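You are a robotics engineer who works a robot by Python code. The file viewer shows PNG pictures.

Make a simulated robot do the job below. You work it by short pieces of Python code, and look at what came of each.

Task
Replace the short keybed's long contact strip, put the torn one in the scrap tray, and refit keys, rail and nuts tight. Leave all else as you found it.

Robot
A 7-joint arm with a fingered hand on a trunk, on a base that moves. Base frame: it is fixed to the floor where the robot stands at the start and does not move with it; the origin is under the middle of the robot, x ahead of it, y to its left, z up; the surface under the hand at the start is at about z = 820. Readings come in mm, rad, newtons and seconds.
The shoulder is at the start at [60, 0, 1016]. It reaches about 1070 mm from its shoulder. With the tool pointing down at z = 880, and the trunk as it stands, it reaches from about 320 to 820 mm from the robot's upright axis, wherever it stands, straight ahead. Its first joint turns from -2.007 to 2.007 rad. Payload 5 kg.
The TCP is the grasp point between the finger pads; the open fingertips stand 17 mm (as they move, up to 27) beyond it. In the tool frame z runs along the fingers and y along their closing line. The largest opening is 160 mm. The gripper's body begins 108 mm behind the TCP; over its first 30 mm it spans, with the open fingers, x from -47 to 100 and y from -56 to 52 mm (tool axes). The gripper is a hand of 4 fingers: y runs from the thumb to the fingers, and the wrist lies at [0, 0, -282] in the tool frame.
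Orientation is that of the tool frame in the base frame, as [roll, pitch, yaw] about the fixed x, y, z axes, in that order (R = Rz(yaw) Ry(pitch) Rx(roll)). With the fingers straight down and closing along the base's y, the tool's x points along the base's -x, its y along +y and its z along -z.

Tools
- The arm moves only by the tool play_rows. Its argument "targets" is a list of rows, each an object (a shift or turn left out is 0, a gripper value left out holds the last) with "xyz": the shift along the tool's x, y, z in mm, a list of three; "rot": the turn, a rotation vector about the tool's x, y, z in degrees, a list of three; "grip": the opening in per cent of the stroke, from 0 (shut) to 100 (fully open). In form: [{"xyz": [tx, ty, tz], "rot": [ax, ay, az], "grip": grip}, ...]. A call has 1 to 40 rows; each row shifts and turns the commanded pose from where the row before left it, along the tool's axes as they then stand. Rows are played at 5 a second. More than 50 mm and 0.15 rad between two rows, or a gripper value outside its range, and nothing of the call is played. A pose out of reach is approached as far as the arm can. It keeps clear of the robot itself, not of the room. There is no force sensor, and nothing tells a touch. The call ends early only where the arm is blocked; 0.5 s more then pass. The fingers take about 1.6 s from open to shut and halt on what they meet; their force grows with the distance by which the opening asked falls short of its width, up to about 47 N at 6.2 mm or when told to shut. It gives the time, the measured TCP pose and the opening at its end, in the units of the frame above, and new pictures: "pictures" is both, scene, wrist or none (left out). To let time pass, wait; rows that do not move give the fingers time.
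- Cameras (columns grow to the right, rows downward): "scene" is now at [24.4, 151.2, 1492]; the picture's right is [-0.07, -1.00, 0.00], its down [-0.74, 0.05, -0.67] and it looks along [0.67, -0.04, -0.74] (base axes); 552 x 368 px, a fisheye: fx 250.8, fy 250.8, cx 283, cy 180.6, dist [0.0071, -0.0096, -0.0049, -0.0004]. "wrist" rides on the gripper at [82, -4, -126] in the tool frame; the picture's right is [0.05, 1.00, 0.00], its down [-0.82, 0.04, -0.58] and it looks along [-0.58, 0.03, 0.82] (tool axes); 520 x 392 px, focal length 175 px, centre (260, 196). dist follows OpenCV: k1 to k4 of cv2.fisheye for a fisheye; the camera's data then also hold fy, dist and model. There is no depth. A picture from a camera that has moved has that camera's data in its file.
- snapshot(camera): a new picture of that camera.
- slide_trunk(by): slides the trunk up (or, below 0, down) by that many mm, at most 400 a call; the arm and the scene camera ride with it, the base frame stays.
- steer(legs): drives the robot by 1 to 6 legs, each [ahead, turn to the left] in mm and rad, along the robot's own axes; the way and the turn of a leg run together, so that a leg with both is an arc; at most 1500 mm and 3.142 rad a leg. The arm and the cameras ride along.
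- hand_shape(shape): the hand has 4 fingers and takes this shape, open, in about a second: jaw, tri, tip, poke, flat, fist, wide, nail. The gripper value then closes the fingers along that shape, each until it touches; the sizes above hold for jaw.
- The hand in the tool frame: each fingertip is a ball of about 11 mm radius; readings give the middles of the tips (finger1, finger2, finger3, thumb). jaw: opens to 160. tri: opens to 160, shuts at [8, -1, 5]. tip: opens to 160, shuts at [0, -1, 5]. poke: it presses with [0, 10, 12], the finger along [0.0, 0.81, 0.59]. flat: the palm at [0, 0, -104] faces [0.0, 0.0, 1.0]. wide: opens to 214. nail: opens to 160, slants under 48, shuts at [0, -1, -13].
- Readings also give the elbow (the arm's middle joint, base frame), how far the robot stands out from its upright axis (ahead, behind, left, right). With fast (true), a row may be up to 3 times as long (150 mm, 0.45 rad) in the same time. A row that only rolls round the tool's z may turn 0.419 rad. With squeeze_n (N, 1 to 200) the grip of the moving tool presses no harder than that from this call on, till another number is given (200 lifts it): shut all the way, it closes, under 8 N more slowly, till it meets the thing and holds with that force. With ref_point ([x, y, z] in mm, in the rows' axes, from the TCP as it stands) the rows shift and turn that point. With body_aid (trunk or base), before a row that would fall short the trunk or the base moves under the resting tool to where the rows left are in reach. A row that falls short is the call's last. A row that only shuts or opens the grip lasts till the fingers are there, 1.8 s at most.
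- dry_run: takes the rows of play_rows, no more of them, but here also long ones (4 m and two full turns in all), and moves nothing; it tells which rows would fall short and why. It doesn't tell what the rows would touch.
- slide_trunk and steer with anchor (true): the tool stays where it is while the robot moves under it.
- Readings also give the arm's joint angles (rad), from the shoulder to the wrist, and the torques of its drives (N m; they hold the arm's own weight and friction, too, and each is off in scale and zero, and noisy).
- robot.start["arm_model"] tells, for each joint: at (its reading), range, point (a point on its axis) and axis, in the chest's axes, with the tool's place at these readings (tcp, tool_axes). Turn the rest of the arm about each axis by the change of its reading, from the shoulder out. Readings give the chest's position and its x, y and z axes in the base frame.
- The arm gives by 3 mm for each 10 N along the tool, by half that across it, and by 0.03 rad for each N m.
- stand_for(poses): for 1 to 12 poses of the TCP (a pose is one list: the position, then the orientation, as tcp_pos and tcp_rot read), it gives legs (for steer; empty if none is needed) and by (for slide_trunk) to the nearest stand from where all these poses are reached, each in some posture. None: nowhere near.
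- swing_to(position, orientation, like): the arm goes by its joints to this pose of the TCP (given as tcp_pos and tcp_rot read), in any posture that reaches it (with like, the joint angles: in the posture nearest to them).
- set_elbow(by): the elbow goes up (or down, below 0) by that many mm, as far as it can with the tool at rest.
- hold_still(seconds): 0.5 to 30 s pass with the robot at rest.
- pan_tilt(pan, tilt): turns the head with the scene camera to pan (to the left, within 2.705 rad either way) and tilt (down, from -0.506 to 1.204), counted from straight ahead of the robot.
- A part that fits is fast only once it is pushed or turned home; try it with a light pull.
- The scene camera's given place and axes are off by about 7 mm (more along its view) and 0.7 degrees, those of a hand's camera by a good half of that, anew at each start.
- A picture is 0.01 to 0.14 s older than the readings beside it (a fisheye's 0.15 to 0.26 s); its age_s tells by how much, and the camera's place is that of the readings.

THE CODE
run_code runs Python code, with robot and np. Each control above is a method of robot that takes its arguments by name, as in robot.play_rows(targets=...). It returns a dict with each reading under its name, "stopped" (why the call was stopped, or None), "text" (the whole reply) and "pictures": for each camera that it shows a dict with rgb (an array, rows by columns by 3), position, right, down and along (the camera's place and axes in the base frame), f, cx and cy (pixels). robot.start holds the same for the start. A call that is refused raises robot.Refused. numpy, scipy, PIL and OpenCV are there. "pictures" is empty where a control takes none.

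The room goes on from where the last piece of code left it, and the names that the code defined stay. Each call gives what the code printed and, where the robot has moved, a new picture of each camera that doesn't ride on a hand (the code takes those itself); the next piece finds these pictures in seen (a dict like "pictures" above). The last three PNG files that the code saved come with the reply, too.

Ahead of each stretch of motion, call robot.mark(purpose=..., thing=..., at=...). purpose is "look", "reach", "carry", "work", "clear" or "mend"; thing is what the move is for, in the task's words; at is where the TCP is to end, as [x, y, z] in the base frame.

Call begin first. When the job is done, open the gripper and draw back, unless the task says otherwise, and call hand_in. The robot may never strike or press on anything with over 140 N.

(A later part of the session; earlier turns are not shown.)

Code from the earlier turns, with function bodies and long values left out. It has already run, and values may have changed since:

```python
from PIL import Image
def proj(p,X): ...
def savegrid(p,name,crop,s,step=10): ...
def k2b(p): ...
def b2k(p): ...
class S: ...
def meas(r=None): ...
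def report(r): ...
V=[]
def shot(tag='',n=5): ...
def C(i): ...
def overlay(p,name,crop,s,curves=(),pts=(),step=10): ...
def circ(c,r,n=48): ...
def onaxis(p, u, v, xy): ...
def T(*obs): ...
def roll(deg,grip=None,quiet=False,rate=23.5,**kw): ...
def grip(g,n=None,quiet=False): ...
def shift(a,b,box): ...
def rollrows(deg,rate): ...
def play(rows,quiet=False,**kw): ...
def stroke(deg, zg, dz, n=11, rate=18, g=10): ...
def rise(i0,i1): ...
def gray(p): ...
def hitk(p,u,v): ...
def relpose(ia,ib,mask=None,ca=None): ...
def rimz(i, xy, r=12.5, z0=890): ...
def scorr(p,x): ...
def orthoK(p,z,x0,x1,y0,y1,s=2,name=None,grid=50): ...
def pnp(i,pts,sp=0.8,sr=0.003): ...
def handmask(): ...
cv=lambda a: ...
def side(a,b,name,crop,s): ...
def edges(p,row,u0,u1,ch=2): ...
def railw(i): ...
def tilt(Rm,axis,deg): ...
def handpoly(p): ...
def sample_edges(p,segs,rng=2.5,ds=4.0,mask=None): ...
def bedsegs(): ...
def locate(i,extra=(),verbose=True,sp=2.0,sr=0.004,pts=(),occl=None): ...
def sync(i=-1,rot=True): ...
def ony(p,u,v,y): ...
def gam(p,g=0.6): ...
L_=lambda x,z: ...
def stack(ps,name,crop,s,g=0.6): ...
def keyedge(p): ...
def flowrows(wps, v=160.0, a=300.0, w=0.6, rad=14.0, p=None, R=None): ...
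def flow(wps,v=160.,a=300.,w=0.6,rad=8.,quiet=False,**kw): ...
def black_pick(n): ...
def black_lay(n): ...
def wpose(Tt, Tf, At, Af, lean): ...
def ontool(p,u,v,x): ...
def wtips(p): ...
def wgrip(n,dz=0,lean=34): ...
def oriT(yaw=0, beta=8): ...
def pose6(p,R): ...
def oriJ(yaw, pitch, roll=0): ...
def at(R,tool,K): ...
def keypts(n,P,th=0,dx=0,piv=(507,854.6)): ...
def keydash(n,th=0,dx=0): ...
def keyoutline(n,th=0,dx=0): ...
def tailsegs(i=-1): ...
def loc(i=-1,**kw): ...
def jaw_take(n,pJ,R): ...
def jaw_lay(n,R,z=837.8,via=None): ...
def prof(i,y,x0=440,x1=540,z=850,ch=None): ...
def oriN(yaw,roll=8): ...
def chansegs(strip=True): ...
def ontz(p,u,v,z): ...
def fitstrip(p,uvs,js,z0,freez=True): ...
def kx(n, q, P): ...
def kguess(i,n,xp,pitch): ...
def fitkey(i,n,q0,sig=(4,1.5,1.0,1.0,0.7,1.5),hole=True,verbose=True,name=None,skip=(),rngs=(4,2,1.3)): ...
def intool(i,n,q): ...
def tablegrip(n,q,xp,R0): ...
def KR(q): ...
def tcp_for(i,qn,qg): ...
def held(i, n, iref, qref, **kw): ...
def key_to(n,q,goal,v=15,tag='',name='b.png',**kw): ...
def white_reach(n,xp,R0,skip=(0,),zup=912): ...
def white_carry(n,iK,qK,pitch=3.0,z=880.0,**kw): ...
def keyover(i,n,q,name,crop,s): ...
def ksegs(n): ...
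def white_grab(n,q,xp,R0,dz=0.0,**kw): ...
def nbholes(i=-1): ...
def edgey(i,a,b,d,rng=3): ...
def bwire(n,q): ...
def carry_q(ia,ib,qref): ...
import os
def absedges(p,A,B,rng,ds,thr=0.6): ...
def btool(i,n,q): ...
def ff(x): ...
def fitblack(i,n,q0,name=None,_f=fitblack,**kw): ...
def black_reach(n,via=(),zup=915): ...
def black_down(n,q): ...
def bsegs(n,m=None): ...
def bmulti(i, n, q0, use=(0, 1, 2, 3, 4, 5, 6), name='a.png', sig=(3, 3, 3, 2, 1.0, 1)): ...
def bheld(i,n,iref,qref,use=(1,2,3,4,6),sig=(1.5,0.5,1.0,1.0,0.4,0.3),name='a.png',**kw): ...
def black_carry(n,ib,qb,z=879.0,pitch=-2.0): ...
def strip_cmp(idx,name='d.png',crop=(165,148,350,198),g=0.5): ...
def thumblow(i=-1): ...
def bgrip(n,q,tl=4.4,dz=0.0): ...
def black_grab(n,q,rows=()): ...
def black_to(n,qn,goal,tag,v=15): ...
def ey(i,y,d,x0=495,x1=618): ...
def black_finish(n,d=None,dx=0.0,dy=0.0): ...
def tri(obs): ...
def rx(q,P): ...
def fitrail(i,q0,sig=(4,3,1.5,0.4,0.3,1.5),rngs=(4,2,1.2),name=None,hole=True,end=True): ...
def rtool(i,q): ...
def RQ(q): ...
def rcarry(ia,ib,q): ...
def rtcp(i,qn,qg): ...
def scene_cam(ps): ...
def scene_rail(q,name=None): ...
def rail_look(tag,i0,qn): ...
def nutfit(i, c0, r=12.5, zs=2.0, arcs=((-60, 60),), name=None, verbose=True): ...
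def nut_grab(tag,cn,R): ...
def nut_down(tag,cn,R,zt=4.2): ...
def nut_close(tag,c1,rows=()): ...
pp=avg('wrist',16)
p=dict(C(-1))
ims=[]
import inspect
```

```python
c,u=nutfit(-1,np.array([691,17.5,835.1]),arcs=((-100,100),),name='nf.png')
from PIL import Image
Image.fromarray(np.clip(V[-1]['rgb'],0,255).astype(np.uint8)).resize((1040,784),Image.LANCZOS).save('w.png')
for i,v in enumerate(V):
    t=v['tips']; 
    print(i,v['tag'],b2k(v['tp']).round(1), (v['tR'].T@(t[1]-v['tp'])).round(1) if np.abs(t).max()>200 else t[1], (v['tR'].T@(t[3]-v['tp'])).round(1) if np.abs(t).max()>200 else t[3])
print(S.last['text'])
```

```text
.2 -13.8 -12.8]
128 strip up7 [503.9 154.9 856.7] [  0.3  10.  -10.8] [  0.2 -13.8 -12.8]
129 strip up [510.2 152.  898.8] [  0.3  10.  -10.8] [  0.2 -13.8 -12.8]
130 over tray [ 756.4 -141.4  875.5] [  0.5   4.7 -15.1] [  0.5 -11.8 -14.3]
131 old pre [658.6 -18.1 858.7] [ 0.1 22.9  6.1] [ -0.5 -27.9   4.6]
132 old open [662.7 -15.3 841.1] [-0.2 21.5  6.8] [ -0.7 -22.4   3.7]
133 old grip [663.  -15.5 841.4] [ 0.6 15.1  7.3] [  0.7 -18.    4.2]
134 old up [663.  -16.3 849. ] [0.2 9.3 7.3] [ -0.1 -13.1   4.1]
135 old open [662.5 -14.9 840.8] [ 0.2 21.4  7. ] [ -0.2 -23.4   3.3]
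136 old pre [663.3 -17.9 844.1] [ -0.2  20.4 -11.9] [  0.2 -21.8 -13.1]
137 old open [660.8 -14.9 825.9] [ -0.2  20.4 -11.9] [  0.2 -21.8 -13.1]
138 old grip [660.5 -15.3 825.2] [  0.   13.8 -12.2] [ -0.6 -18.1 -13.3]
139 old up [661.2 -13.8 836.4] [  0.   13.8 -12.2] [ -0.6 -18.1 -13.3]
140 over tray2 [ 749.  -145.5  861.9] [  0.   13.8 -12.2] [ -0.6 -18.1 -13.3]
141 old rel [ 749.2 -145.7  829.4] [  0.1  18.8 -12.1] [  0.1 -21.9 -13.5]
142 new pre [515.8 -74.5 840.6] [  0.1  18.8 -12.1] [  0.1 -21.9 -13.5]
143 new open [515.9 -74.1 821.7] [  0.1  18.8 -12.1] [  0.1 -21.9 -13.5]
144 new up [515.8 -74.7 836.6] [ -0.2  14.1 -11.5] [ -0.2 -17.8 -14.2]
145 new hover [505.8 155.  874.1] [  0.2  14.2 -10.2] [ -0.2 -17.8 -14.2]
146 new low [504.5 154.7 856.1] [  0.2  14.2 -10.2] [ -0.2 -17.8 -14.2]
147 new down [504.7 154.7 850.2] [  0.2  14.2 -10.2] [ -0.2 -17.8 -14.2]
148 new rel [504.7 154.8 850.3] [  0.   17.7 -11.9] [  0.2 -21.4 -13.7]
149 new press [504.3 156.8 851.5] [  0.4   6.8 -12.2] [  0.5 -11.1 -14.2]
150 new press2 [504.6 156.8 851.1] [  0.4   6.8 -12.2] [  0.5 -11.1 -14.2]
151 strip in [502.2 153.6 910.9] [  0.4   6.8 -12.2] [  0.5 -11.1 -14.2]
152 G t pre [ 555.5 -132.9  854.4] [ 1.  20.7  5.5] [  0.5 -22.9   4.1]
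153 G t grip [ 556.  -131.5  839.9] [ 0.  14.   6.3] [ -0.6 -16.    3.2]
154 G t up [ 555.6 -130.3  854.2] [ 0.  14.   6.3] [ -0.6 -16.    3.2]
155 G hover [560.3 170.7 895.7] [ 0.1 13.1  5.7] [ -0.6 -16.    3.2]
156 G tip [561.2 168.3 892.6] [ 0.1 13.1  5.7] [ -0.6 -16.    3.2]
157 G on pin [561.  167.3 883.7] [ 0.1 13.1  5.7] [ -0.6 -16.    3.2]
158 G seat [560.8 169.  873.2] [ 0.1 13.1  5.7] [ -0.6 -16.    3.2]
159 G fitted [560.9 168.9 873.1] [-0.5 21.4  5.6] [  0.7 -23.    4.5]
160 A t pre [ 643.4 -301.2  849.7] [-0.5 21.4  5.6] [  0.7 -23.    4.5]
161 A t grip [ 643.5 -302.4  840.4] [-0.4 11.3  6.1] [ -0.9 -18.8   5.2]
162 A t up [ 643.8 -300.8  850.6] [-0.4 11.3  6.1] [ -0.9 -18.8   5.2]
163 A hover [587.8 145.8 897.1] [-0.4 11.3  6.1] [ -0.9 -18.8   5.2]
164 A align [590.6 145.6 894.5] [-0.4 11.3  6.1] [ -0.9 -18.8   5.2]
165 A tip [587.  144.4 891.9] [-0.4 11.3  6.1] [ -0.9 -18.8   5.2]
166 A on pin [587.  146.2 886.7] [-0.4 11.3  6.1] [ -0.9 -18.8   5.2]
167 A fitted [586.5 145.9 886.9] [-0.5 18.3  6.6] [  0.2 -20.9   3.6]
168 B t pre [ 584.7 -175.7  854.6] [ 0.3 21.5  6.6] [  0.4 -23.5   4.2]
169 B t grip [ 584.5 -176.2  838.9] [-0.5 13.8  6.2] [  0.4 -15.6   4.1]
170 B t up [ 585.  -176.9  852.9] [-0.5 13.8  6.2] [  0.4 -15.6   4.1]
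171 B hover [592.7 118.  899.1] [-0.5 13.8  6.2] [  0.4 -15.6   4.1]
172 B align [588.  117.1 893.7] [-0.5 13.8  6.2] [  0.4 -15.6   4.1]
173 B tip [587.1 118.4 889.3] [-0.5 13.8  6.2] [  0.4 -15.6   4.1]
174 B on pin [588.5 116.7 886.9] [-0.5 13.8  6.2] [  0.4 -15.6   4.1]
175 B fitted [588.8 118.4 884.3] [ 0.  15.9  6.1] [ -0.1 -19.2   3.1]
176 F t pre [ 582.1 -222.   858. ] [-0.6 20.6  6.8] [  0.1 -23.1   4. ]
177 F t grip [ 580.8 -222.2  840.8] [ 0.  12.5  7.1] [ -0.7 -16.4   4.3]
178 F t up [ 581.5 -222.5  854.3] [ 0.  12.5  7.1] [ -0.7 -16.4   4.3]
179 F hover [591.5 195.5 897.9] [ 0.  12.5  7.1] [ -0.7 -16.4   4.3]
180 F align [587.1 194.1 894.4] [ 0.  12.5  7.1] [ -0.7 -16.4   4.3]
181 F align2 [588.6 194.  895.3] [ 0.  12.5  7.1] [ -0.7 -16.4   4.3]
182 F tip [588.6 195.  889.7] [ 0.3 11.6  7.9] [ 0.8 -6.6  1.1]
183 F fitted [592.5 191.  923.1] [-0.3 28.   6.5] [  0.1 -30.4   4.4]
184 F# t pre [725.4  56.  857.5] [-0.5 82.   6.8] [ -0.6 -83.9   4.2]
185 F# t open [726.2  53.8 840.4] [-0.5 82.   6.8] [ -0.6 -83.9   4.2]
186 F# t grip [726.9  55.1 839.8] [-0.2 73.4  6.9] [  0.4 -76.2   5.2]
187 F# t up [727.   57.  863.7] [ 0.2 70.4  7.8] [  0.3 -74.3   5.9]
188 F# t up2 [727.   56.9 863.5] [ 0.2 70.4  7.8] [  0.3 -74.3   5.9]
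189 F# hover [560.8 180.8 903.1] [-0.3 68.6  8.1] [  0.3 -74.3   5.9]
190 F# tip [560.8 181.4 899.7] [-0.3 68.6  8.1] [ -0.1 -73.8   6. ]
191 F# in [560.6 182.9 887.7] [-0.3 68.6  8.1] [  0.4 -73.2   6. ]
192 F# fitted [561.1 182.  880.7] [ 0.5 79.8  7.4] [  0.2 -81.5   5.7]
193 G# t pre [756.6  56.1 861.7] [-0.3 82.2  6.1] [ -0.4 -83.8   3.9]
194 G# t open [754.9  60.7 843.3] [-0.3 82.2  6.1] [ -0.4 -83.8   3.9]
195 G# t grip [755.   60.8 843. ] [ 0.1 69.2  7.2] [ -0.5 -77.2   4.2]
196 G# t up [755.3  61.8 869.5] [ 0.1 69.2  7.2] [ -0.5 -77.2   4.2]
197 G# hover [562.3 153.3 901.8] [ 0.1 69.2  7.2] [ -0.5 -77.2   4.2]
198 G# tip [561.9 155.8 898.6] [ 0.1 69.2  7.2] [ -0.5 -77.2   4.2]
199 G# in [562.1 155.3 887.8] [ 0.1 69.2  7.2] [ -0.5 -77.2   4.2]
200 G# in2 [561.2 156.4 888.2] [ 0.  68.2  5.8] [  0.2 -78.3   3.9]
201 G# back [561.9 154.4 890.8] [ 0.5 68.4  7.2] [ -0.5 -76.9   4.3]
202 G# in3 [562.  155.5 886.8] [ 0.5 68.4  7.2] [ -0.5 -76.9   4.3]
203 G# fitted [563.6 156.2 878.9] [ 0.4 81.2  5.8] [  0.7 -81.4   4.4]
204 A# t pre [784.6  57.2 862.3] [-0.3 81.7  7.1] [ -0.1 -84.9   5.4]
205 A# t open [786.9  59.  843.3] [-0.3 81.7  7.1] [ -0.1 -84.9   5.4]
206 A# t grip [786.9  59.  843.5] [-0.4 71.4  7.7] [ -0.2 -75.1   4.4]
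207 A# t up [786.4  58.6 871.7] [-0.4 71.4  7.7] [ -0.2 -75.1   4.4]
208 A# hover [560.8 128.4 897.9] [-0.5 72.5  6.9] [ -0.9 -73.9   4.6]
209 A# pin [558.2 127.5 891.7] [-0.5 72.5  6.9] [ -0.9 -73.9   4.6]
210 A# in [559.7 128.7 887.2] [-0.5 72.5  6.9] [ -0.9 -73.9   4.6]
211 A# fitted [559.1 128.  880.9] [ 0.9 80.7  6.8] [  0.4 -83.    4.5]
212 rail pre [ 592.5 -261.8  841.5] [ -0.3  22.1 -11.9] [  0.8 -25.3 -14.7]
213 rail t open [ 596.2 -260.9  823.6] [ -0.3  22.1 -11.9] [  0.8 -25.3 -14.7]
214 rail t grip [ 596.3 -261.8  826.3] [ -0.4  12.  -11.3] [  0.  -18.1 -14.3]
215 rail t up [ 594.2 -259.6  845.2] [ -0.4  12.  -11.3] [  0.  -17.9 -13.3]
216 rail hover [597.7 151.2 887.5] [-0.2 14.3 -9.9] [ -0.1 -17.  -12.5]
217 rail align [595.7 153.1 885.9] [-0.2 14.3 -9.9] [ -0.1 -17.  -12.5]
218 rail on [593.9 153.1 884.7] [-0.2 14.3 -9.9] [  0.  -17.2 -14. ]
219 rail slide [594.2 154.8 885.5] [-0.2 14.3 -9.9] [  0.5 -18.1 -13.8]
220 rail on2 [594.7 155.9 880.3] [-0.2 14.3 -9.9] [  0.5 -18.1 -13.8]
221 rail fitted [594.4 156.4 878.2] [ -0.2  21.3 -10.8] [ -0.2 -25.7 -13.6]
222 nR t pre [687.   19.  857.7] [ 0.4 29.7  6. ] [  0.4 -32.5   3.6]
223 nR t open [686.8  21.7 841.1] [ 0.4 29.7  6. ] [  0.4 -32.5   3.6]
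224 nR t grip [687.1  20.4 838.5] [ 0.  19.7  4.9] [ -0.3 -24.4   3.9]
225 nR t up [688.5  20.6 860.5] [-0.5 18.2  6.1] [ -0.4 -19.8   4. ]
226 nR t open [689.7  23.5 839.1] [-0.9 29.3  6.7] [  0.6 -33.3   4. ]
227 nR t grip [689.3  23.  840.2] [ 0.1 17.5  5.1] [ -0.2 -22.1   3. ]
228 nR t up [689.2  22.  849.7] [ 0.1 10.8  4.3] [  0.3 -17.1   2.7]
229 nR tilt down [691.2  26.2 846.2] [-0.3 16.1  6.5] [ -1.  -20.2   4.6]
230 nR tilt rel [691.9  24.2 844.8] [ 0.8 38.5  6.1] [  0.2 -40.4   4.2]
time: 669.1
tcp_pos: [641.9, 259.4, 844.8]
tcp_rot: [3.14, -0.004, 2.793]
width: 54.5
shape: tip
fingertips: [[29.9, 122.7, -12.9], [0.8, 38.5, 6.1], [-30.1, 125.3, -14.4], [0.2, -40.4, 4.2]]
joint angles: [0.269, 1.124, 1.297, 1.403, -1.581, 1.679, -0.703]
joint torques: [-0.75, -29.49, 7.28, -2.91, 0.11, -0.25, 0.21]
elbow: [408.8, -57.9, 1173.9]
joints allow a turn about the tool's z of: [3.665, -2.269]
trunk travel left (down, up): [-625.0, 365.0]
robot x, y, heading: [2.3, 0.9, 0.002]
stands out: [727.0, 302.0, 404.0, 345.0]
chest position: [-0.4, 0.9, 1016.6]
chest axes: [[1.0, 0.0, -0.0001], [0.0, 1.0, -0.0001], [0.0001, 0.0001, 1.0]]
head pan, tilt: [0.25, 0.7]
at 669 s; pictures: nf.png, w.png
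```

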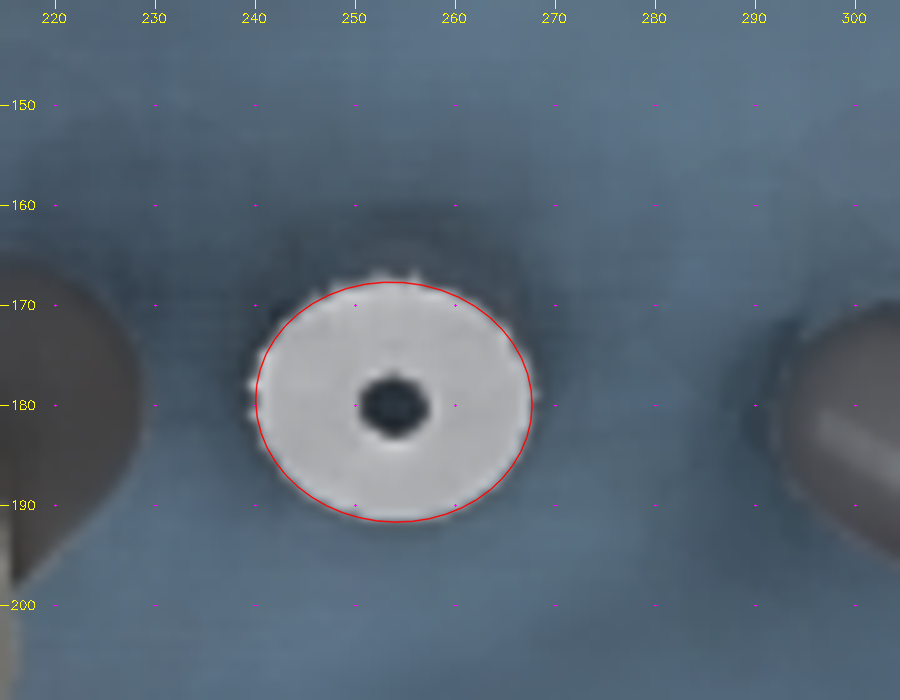

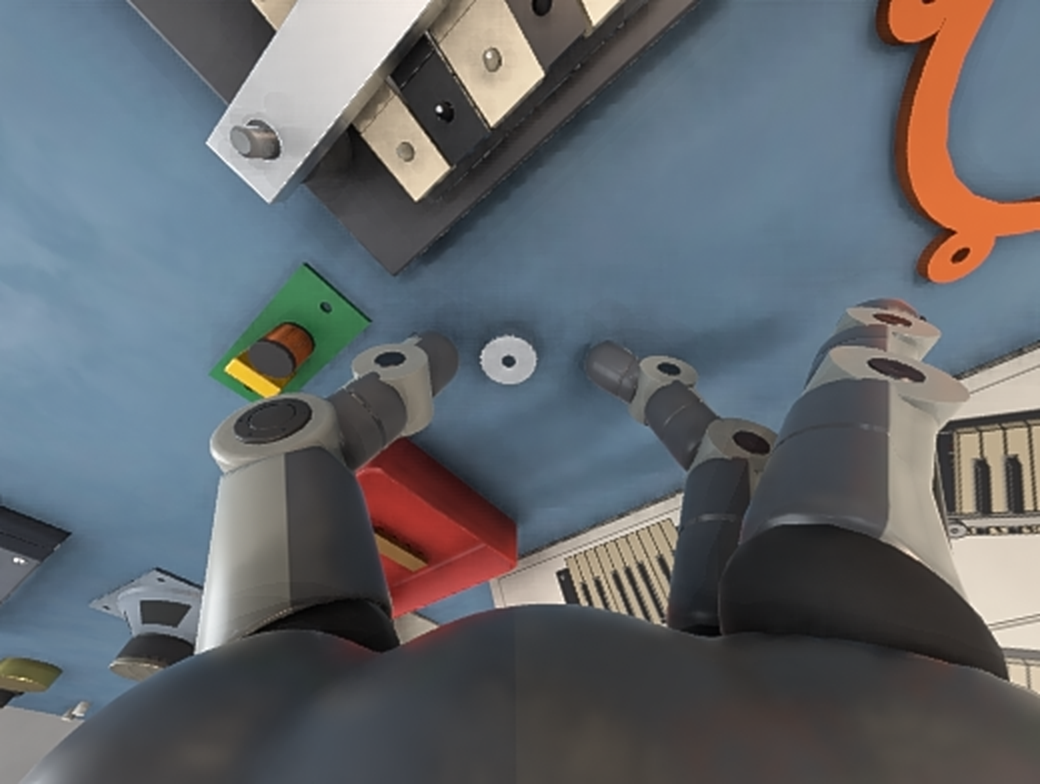

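```python
for i,v in enumerate(V[:42]):
    t=v['tips']; R=v['tR']
    print(i,v['tag'],b2k(v['tp']).round(1), t[1], t[3], t[0])
for i in range(222,231):
    v=V[i]; print(i,v['tag'],b2k(v['tp']).round(1), 'zaxis',b2k(v['tR'][:,2]).round(3),'yaxis',b2k(v['tR'][:,1]).round(3), v['tips'][0])
c,u=nutfit(-1,np.array([691,17.5,835.1]),arcs=((-100,100),))
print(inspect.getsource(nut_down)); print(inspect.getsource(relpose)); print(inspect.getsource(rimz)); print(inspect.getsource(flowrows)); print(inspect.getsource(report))
```

```text
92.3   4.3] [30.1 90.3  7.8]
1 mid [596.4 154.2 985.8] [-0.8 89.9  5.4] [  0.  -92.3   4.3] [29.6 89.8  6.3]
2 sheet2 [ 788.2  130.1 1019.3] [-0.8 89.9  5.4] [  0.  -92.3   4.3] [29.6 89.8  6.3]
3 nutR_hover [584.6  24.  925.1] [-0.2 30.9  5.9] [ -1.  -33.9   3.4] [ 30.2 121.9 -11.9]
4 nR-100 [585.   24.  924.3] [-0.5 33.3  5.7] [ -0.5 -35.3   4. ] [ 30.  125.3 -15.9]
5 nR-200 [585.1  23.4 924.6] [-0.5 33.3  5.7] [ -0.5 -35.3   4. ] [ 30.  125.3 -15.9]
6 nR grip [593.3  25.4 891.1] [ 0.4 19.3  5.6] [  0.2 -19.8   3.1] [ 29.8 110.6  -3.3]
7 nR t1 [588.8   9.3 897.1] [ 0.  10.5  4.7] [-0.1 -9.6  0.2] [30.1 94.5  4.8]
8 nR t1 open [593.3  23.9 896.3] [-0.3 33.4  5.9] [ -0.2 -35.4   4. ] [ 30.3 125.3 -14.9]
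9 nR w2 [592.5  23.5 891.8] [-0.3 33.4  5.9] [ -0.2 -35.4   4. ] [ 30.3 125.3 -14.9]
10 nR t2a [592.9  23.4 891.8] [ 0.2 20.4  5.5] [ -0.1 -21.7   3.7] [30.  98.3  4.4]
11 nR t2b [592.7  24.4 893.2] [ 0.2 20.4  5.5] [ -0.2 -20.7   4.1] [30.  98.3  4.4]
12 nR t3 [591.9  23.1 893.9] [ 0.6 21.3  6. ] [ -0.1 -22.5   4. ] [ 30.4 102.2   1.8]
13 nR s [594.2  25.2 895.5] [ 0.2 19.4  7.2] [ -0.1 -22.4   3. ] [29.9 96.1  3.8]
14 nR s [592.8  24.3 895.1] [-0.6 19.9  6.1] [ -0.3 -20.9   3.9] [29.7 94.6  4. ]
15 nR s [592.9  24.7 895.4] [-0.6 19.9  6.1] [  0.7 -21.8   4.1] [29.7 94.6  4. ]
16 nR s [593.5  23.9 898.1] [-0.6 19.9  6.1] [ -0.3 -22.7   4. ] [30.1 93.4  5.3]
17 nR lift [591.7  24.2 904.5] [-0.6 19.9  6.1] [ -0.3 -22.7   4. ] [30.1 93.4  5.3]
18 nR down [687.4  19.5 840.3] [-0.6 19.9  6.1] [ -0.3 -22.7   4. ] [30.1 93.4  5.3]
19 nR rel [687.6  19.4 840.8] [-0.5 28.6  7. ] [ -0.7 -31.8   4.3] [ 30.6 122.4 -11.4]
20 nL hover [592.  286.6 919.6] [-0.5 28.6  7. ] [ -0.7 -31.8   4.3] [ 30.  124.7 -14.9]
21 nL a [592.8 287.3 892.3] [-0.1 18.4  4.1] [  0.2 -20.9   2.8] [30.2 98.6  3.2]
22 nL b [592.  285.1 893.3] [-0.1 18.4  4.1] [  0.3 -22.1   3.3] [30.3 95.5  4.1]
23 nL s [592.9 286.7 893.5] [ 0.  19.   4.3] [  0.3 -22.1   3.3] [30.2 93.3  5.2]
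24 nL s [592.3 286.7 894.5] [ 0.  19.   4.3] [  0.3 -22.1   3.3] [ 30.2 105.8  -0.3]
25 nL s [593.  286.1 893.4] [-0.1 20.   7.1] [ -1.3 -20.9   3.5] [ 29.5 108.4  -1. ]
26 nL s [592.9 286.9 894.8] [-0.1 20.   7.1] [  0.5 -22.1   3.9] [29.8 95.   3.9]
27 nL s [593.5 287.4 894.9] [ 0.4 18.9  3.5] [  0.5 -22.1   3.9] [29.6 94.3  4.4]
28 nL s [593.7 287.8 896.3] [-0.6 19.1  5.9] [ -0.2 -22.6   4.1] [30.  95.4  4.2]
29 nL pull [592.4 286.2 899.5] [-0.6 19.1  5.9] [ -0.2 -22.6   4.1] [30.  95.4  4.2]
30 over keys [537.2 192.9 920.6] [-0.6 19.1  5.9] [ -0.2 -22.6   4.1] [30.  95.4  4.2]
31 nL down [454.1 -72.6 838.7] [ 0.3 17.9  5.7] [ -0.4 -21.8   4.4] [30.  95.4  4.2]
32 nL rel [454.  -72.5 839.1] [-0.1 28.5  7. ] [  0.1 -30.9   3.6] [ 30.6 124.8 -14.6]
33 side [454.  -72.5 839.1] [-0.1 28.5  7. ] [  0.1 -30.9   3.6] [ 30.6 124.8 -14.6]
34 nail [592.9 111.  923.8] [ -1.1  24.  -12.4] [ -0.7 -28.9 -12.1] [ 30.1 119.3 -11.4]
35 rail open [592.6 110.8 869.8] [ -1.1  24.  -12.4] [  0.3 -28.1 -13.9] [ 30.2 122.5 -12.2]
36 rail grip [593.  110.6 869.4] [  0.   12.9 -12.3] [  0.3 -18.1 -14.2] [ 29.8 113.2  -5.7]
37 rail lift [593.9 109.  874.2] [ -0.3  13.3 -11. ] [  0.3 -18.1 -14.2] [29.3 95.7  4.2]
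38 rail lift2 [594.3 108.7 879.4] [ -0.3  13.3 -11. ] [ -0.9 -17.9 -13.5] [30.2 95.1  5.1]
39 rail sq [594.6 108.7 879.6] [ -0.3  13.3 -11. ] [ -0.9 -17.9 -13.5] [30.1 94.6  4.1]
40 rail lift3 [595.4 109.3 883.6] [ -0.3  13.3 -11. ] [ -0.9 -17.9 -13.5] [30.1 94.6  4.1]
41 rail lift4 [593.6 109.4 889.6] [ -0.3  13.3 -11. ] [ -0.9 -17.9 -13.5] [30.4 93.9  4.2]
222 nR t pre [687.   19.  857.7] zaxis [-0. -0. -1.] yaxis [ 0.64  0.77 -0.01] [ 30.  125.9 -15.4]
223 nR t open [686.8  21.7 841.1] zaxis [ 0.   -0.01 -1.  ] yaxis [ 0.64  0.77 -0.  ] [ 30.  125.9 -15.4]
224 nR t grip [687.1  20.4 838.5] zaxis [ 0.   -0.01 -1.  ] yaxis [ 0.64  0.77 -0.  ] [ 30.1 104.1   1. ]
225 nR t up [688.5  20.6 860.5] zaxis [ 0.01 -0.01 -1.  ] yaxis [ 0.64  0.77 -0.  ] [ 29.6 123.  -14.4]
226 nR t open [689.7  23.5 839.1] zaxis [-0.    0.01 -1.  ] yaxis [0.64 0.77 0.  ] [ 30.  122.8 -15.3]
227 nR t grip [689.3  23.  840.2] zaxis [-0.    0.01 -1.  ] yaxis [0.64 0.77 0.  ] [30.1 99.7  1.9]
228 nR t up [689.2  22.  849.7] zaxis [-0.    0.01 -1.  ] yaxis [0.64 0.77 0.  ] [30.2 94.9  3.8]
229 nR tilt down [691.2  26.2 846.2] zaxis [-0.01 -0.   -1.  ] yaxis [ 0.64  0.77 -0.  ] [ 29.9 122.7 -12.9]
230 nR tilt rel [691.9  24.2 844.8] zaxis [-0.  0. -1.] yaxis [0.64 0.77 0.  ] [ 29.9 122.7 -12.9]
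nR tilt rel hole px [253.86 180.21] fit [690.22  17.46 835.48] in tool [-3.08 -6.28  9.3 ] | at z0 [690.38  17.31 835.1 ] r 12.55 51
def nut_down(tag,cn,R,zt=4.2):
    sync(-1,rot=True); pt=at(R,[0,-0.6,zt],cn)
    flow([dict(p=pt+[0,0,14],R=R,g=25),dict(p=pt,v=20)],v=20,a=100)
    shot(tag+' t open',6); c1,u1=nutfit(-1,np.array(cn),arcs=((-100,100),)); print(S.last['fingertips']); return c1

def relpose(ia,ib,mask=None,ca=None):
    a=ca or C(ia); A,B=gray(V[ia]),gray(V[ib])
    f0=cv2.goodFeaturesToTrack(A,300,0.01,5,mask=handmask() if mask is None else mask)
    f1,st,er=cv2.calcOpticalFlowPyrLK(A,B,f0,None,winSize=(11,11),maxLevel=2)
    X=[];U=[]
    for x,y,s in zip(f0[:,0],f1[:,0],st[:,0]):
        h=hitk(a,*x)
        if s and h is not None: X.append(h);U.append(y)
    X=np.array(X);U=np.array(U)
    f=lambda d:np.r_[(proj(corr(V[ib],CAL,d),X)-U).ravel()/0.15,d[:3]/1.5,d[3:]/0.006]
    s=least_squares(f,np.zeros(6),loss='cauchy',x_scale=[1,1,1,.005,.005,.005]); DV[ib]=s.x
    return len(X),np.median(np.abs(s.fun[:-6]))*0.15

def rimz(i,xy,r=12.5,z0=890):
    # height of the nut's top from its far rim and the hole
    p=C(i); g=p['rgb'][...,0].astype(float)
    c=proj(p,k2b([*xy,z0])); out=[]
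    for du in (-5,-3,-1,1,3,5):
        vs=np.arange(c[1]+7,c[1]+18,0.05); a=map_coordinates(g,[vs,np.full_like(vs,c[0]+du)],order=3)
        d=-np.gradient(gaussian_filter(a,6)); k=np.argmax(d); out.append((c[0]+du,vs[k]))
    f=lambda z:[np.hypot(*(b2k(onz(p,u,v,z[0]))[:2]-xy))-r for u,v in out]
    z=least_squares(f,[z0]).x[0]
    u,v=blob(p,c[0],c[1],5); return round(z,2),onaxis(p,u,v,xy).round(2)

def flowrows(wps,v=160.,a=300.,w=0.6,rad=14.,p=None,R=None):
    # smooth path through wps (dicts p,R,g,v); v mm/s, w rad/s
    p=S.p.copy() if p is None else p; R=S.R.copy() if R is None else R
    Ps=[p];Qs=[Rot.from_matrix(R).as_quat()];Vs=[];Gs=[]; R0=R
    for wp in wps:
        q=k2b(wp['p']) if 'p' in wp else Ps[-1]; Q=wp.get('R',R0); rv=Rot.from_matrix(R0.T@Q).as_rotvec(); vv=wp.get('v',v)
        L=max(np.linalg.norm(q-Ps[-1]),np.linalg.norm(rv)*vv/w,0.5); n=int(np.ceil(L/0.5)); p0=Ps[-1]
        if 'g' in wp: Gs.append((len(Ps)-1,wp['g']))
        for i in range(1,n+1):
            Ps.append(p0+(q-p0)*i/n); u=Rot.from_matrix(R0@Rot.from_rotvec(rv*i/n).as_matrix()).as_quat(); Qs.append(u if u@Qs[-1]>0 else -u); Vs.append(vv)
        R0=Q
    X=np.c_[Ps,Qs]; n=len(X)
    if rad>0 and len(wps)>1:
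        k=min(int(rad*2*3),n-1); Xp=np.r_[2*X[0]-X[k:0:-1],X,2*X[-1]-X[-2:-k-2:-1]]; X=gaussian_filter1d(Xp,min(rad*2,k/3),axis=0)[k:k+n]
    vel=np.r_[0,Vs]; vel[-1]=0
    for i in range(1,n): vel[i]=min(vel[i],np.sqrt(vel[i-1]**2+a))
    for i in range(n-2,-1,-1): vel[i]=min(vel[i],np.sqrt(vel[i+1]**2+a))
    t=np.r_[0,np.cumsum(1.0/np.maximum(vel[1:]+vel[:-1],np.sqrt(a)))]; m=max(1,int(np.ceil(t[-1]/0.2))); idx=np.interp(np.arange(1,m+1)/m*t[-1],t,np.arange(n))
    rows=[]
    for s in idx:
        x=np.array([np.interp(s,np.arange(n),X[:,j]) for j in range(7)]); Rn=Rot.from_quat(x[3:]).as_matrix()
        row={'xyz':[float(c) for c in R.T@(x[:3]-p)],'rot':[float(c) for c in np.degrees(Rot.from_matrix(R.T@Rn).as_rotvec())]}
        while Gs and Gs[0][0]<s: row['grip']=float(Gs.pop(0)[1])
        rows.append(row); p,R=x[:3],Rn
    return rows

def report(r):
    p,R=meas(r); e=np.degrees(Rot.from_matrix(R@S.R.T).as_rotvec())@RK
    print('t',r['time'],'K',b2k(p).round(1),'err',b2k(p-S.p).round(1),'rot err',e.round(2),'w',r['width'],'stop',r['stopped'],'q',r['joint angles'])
at 669 s; pictures: none, as the robot has not moved
```

```python
locate(-1)
cn,u=nutfit(-1,np.array([690.4,17.3,835.1]),arcs=((-100,100),),zs=0.05)
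sync(-1)
Rn=oriN(-40,2.9)
pt=at(Rn,[0,-1.2,0],cn); pt[2]=836.8
print(pt, b2k(S.p))
robot.mark(purpose='reach',thing='right nut',at=list(k2b(pt)))
flow([dict(p=pt+[0,0,5],R=Rn,g=24),dict(p=pt,v=12)],v=15,a=100,rad=2)
shot('nR r open',6); locate(-1); nutfit(-1,cn,arcs=((-100,100),),zs=0.05); print(S.last['fingertips'])
p=C(-1)
for k in (1,3): print(b2k(p['tp']+p['tR']@np.array(S.last['fingertips'][k])).round(1))
overlay(p,'a.png',(200,130,320,220),8,[circ(cn,12.5)])
```

```text
nR tilt rel 4 0 res 0.05 tcp [691.16  24.24 844.84] d [-0.75  0.02  0.04] [ 0.   -0.    0.04]
nR tilt rel hole px [253.86 180.21] fit [689.65  17.32 835.11] in tool [-3.32 -6.29  9.71] | at z0 [689.65  17.32 835.1 ] r 12.55 51
[690.42  18.24 836.8 ] [691.16  24.24 844.84]
t 670.8 K [690.5  19.5 839.6] err [0.1 1.3 2.8] rot err [-0.34  0.13  0.14] w 39.1 stop None q [0.323, 1.147, 1.337, 1.454, -1.597, 1.63, -0.67]
nR r open 4 0 res 0.09 tcp [690.57  19.51 839.6 ] d [ 0.06 -0.   -0.  ] [0.   0.   0.11]
nR r open hole px [259.2  179.76] fit [689.34  18.74 835.11] in tool [ 0.47 -1.57  4.42] | at z0 [689.34  18.74 835.11] r 12.54 51
[[29.9, 116.5, -7.1], [-0.1, 29.5, 5.6], [-30.2, 122.3, -13.5], [-0.1, -30.7, 3.3]]
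[709.7  42.3 835.3]
[671.1  -4.  834.9]
at 671 s; pictures: scene, a.png
```

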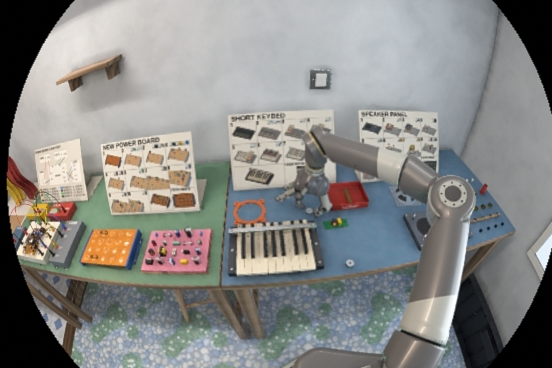

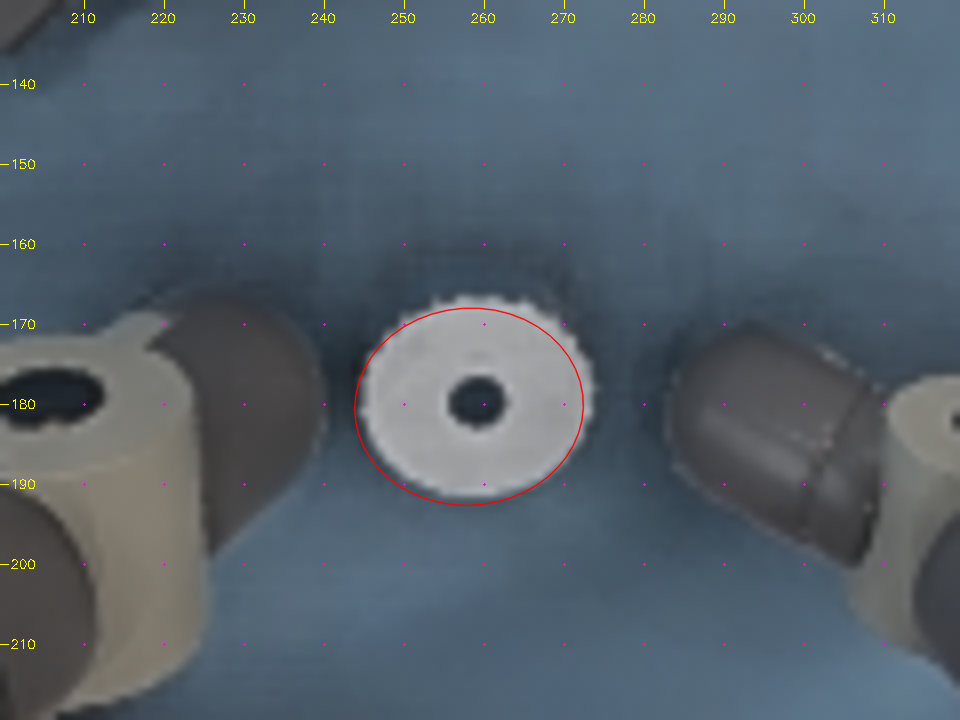

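```python
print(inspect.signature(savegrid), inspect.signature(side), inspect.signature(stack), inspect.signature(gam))
def crop(i,box=(215,145,305,215),s=5,g=1.0):
    a=np.clip(V[i]['rgb'],0,255)/255.; a=(a**g*255).astype(np.uint8)
    im=Image.fromarray(a).crop(box).resize(((box[2]-box[0])*s,(box[3]-box[1])*s),Image.BICUBIC)
    from PIL import ImageDraw
    ImageDraw.Draw(im).text((3,3),f"{i} {V[i]['tag']}",fill=(255,255,0)); return im
def sheet(idx,name,nc=3,**kw):
    ims=[crop(i,**kw) for i in idx]; w,h=ims[0].size; nr=(len(ims)+nc-1)//nc
    o=Image.new('RGB',(w*nc,h*nr))
    for k,im in enumerate(ims): o.paste(im,((k%nc)*w,(k//nc)*h))
    o.save(name)
sheet([9,10,17,18,30,31,224,227,228],'a.png',g=0.8)
sheet([229,215,216,221,136,149],'b.png',g=0.8)
```

```text
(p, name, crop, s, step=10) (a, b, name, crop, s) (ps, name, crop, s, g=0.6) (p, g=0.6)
at 671 s; pictures: a.png, b.png
```

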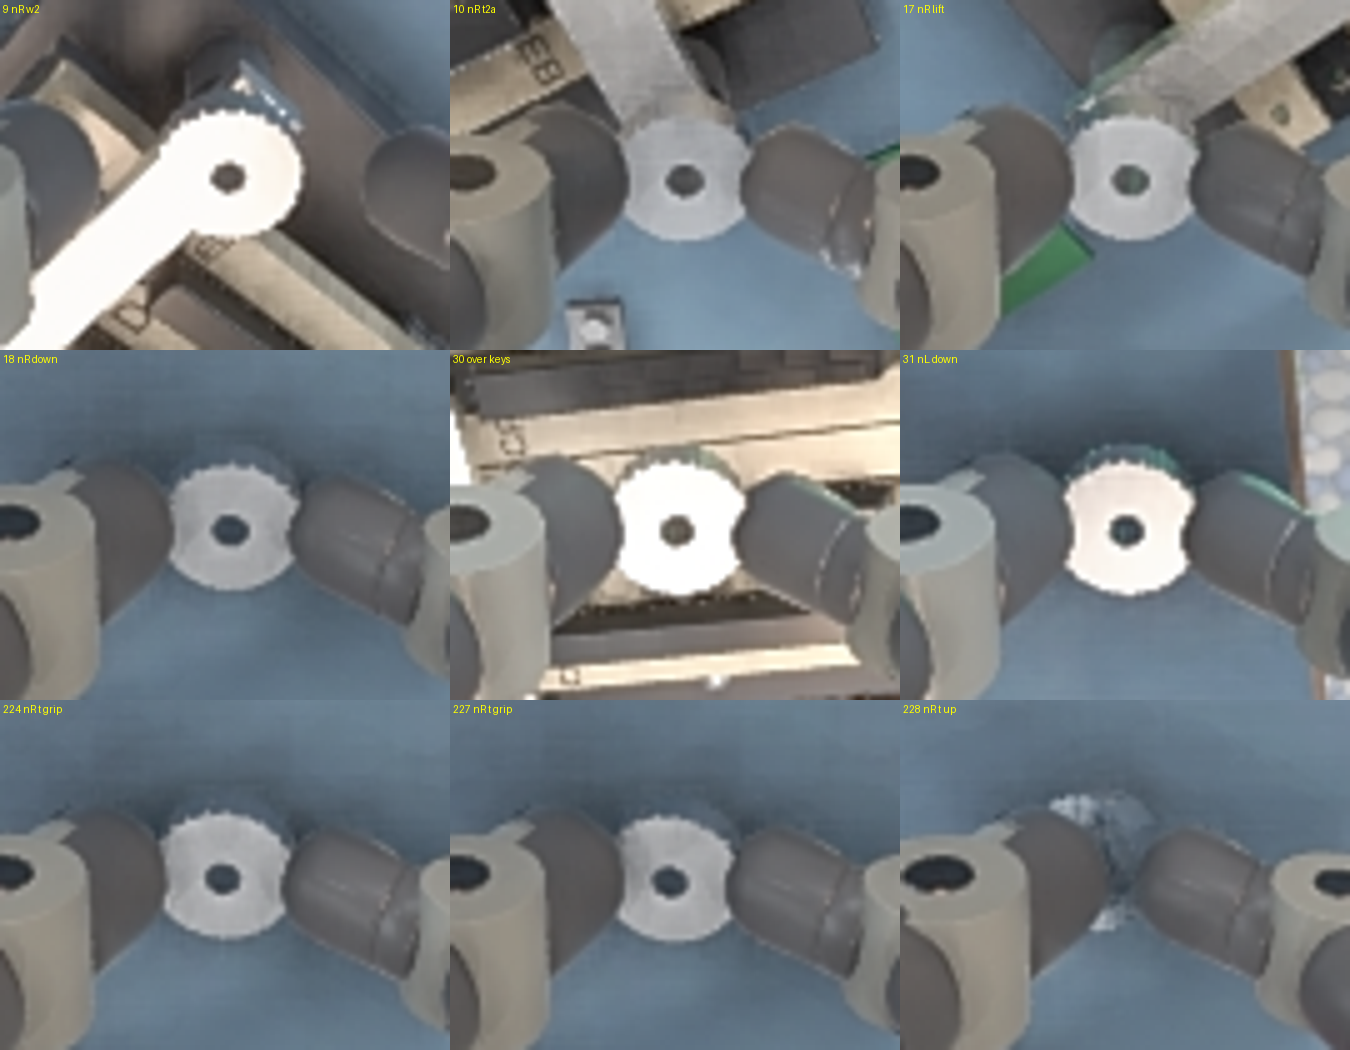

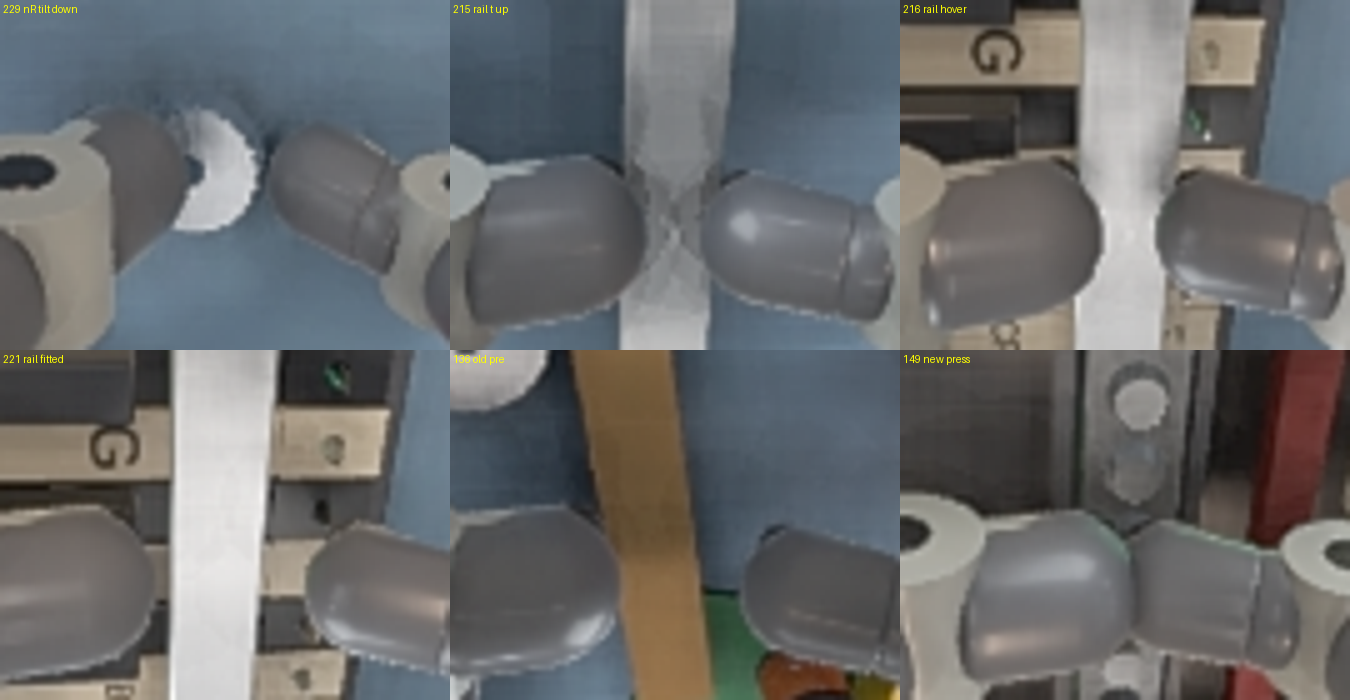

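```python
def views_of(P):
    out=[]
    for i in range(19,len(V)):
        p=C(i); d=k2b(P)-p['position']; z=d@p['along']
        if z<20: continue
        u=proj(p,k2b(P))
        if 20<u[0]<500 and 20<u[1]<300:
            el=np.degrees(np.arcsin(-d[2]/np.linalg.norm(d)))
            out.append((i,V[i]['tag'],u.round(0),round(el),round(np.linalg.norm(d)),round(z)))
    return out
for P in ([687.3,19.5,835.1],[454.7,-73,835.1]):
    o=views_of(np.array(P)); o.sort(key=lambda a:a[3])
    print(P)
    for a in o[:25]: print(a)
```

```text
[687.3, 19.5, 835.1]
(213, 'rail t open', array([470., 245.]), 18, 363, 229)
(214, 'rail t grip', array([469., 244.]), 19, 365, 231)
(43, 'rail down', array([498., 216.]), 21, 346, 205)
(212, 'rail pre', array([457., 236.]), 21, 371, 244)
(101, 'B press1', array([240., 230.]), 22, 378, 369)
(102, 'B push', array([240., 229.]), 22, 375, 366)
(110, 'A press1', array([229., 229.]), 22, 381, 369)
(111, 'A push', array([229., 228.]), 22, 379, 367)
(215, 'rail t up', array([452., 234.]), 22, 371, 247)
(42, 'rail over table', array([482., 211.]), 23, 351, 217)
(31, 'nL down', array([102., 270.]), 24, 328, 232)
(32, 'nL rel', array([103., 270.]), 24, 328, 233)
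(33, 'side', array([103., 269.]), 24, 328, 234)
(100, 'B press pre', array([238., 222.]), 24, 383, 376)
(109, 'A press pre', array([229., 223.]), 24, 389, 379)
(143, 'new open', array([161., 298.]), 24, 278, 216)
(107, 'B down', array([414., 255.]), 26, 305, 222)
(108, 'B rel', array([411., 256.]), 26, 304, 223)
(122, 'G down', array([368., 264.]), 26, 298, 241)
(123, 'G rel', array([367., 264.]), 26, 296, 240)
(153, 'G t grip', array([363., 264.]), 26, 297, 243)
(169, 'B t grip', array([410., 253.]), 26, 303, 224)
(144, 'new up', array([165., 287.]), 27, 285, 228)
(142, 'new pre', array([164., 285.]), 28, 285, 228)
(168, 'B t pre', array([401., 243.]), 28, 310, 237)
[454.7, -73, 835.1]
(139, 'old up', array([264., 299.]), 24, 320, 276)
(20, 'nL hover', array([360., 280.]), 25, 499, 399)
(132, 'old open', array([237., 299.]), 25, 320, 274)
(133, 'old grip', array([236., 299.]), 25, 320, 274)
(135, 'old open', array([237., 297.]), 25, 321, 276)
(136, 'old pre', array([260., 294.]), 25, 324, 283)
(74, 'F# open', array([202., 279.]), 26, 389, 337)
(75, 'F# open', array([202., 280.]), 26, 390, 337)
(76, 'F# grip', array([202., 280.]), 26, 390, 337)
(134, 'old up', array([236., 294.]), 26, 323, 280)
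(192, 'F# fitted', array([200., 279.]), 26, 390, 337)
(68, 'G# open', array([200., 272.]), 27, 367, 321)
(69, 'G# grip', array([200., 272.]), 27, 367, 321)
(73, 'F# pre', array([204., 276.]), 27, 393, 343)
(99, 'F rel', array([140., 263.]), 27, 283, 222)
(191, 'F# in', array([202., 276.]), 27, 393, 343)
(221, 'rail fitted', array([170., 286.]), 27, 371, 300)
(77, 'F# up', array([206., 271.]), 28, 400, 354)
(94, 'F jaw open', array([423., 250.]), 28, 391, 279)
(95, 'F jaw grip', array([422., 250.]), 28, 390, 279)
(97, 'F over table', array([141., 260.]), 28, 286, 227)
(98, 'F down', array([140., 264.]), 28, 283, 222)
(131, 'old pre', array([237., 286.]), 28, 323, 285)
(177, 'F t grip', array([139., 265.]), 28, 282, 220)
(182, 'F tip', array([415., 243.]), 28, 392, 288)
at 671 s; pictures: none, as the robot has not moved
```

```python
def nutcrop(i,P,h=20,s=10,g=0.8,draw=True):
    from PIL import ImageDraw
    p=C(i); u=proj(p,k2b(P)); x0,y0=int(u[0]-h),int(u[1]-h)
    a=np.clip(V[i]['rgb'],0,255)/255.; a=(a**g*255).astype(np.uint8)
    im=Image.fromarray(a).crop((x0,y0,x0+2*h,y0+2*h)).resize((2*h*s,2*h*s),Image.BICUBIC); d=ImageDraw.Draw(im)
    d.text((3,3),f"{i} {V[i]['tag']}",fill=(255,255,0))
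    if draw:
      for z,col in ((835.1,(255,0,0)),(821.8,(0,255,0))):
        for a_ in np.radians(np.arange(0,360,20)):
            w=proj(p,k2b([P[0]+12.5*np.cos(a_),P[1]+12.5*np.sin(a_),z])); x,y=(w[0]-x0+0.5)*s,(w[1]-y0+0.5)*s; d.ellipse((x-1,y-1,x+1,y+1),fill=col)
    return im
PR=np.array([687.3,19.5,835.1]); PL=np.array([454.7,-73,835.1])
ims=[nutcrop(i,PR) for i in (213,107,153,142,139,131)]+[nutcrop(i,PL) for i in (99,177,97)]
w,h=ims[0].size; o=Image.new('RGB',(w*3,h*3))
for k,im in enumerate(ims): o.paste(im,((k%3)*w,(k//3)*h))
o.save('a.png')
o2=views_of(PR); o2.sort(key=lambda a:a[4]); print(o2[:30])
o2=views_of(PL); o2.sort(key=lambda a:a[4]); print(o2[:20])
```

```text
[(137, 'old open', array([224., 150.]), 69, 125, 119), (138, 'old grip', array([224., 149.]), 69, 125, 118), (139, 'old up', array([226., 145.]), 71, 136, 128), (135, 'old open', array([234., 137.]), 72, 140, 132), (132, 'old open', array([234., 137.]), 73, 141, 133), (133, 'old grip', array([233., 137.]), 73, 142, 133), (185, 'F# t open', array([218., 132.]), 69, 142, 130), (186, 'F# t grip', array([216., 131.]), 69, 142, 129), (136, 'old pre', array([220., 143.]), 71, 143, 134), (72, 'G# rel', array([213.,  86.]), 72, 144, 119), (194, 'G# t open', array([207.,  86.]), 71, 144, 118), (195, 'G# t grip', array([206.,  86.]), 71, 144, 118), (71, 'G# down', array([213.,  86.]), 72, 146, 120), (65, 'A# down', array([207.,  23.]), 70, 148, 103), (66, 'A# rel', array([207.,  23.]), 70, 148, 103), (134, 'old up', array([234., 134.]), 74, 149, 139), (78, 'F# down', array([215., 131.]), 66, 152, 138), (79, 'F# rel', array([215., 131.]), 66, 152, 138), (231, 'nR r open', array([258., 178.]), 60, 152, 151), (224, 'nR t grip', array([260., 182.]), 59, 153, 153), (64, 'A# over table', array([210.,  25.]),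 71, 154, 108), (226, 'nR t open', array([256., 181.]), 60, 154, 153), (19, 'nR rel', array([261., 179.]), 60, 155, 154), (227, 'nR t grip', array([256., 180.]), 60, 155, 154), (223, 'nR t open', array([259., 181.]), 59, 156, 155), (131, 'old pre', array([234., 124.]), 77, 157, 144), (230, 'nR tilt rel', array([254., 177.]), 61, 158, 157), (184, 'F# t pre', array([219., 127.]), 71, 159, 145), (193, 'G# t pre', array([220.,  82.]), 75, 160, 132), (229, 'nR tilt down', array([253., 177.]), 61, 160, 159)]
[(143, 'new open', array([339., 164.]), 51, 146, 131), (123, 'G rel', array([380.,  23.]), 59, 151, 97), (153, 'G t grip', array([375.,  29.]), 60, 152, 100), (31, 'nL down', array([260., 181.]), 60, 153, 152), (32, 'nL rel', array([260., 180.]), 60, 153, 153), (33, 'side', array([260., 180.]), 60, 154, 153), (122, 'G down', array([380.,  26.]), 59, 154, 99), (144, 'new up', array([331., 156.]), 54, 158, 143), (142, 'new pre', array([328., 154.]), 54, 162, 148), (154, 'G t up', array([360.,  33.]), 63, 164, 111), (152, 'G t pre', array([363.,  34.]), 62, 166, 112), (102, 'B push', array([132., 132.]), 41, 218, 169), (101, 'B press1', array([134., 135.]), 40, 220, 172), (100, 'B press pre', array([132., 124.]), 42, 233, 178), (111, 'A push', array([108., 130.]), 38, 234, 170), (110, 'A press1', array([109., 133.]), 37, 235, 172), (109, 'A press pre', array([116., 127.]), 39, 245, 181), (177, 'F t grip', array([139., 265.]), 28, 282, 220), (98, 'F down', array([140., 264.]), 28, 283, 222), (99, 'F rel', array([140., 263.]), 27, 283, 222)]
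at 671 s; pictures: a.png
```

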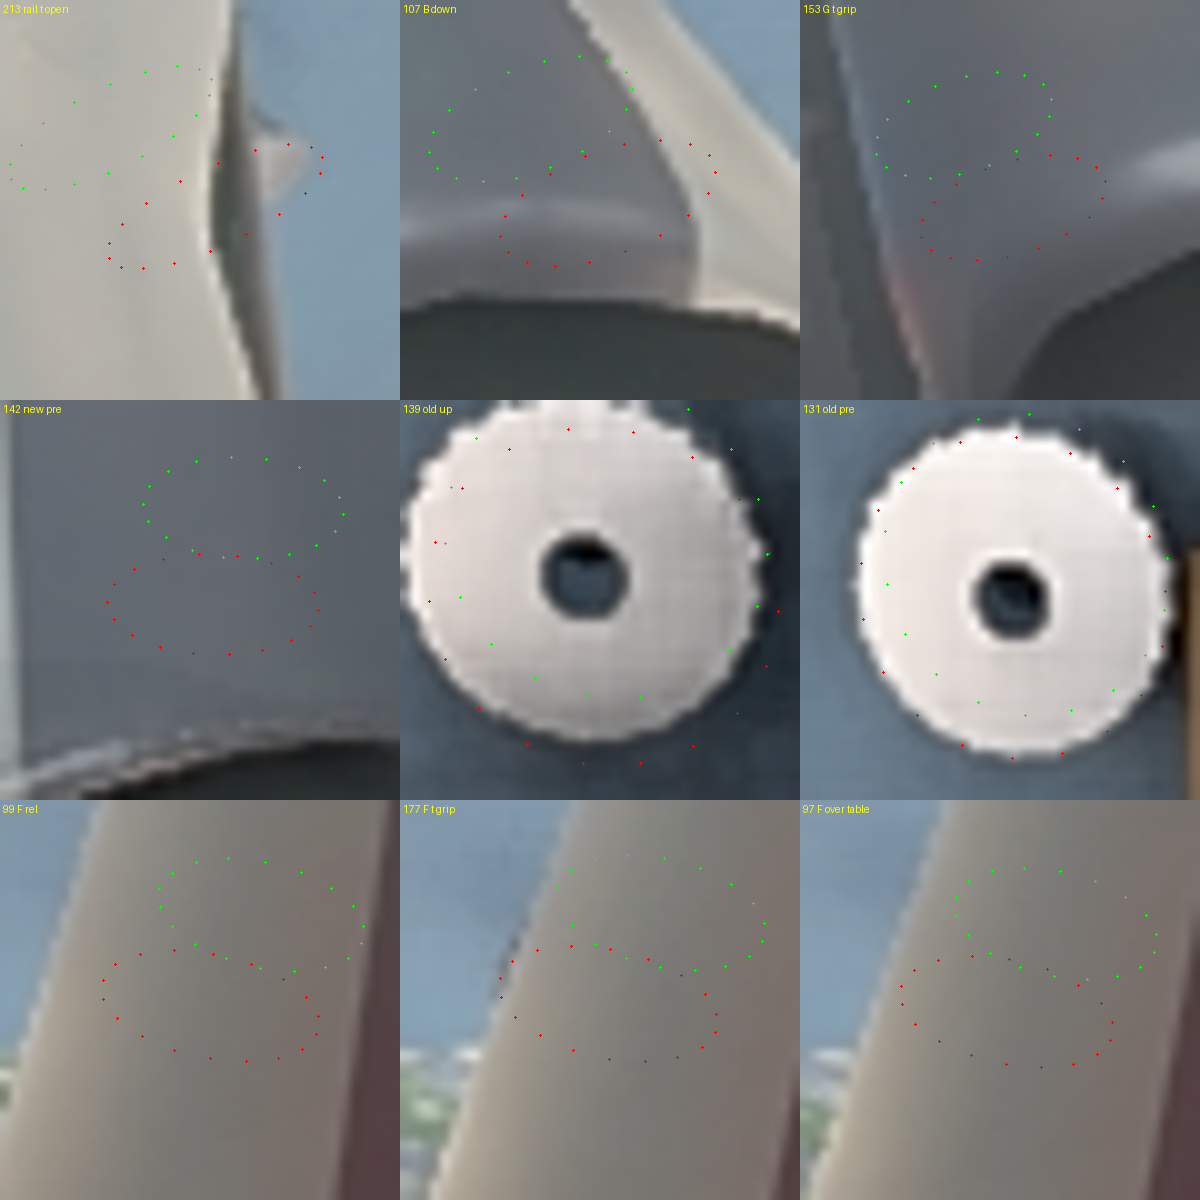

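```python
ims=[nutcrop(i,PL,h=25,s=8,g=0.6) for i in (102,101,100,111,110,109,143,142,144)]
w,h=ims[0].size; o=Image.new('RGB',(w*3,h*3))
for k,im in enumerate(ims): o.paste(im,((k%3)*w,(k//3)*h))
o.save('a.png')
# unoccluded low views
def ok(i,P):
    p=C(i); u=proj(p,k2b(P)).astype(int); return V[i]['rgb'][u[1]-1:u[1]+2,u[0]-1:u[0]+2].mean((0,1))
for P in (PL,PR):
    o=views_of(P); o.sort(key=lambda a:a[3]); print([(a[0],a[3],a[4],tuple(a[2].astype(int).tolist())) for a in o if a[3]<50 and (a[2][1]<200 or 235<a[2][0]<290)])
```

```text
[(139, 24, 320, (264, 299)), (132, 25, 320, (237, 299)), (133, 25, 320, (236, 299)), (135, 25, 321, (237, 297)), (136, 25, 324, (260, 294)), (134, 26, 323, (236, 294)), (131, 28, 323, (237, 286)), (110, 37, 235, (109, 133)), (111, 38, 234, (108, 130)), (109, 39, 245, (116, 127)), (101, 40, 220, (134, 135)), (102, 41, 218, (132, 132)), (100, 42, 233, (132, 124))]
[(101, 22, 378, (240, 230)), (102, 22, 375, (240, 229)), (100, 24, 383, (238, 222)), (20, 34, 377, (450, 191)), (130, 43, 246, (433, 93)), (94, 44, 263, (461, 65)), (95, 44, 262, (461, 66)), (182, 45, 265, (462, 60)), (96, 46, 269, (451, 68)), (179, 46, 269, (454, 64)), (180, 46, 266, (458, 62)), (181, 46, 269, (453, 64)), (93, 47, 274, (444, 66))]
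at 671 s; pictures: a.png
```

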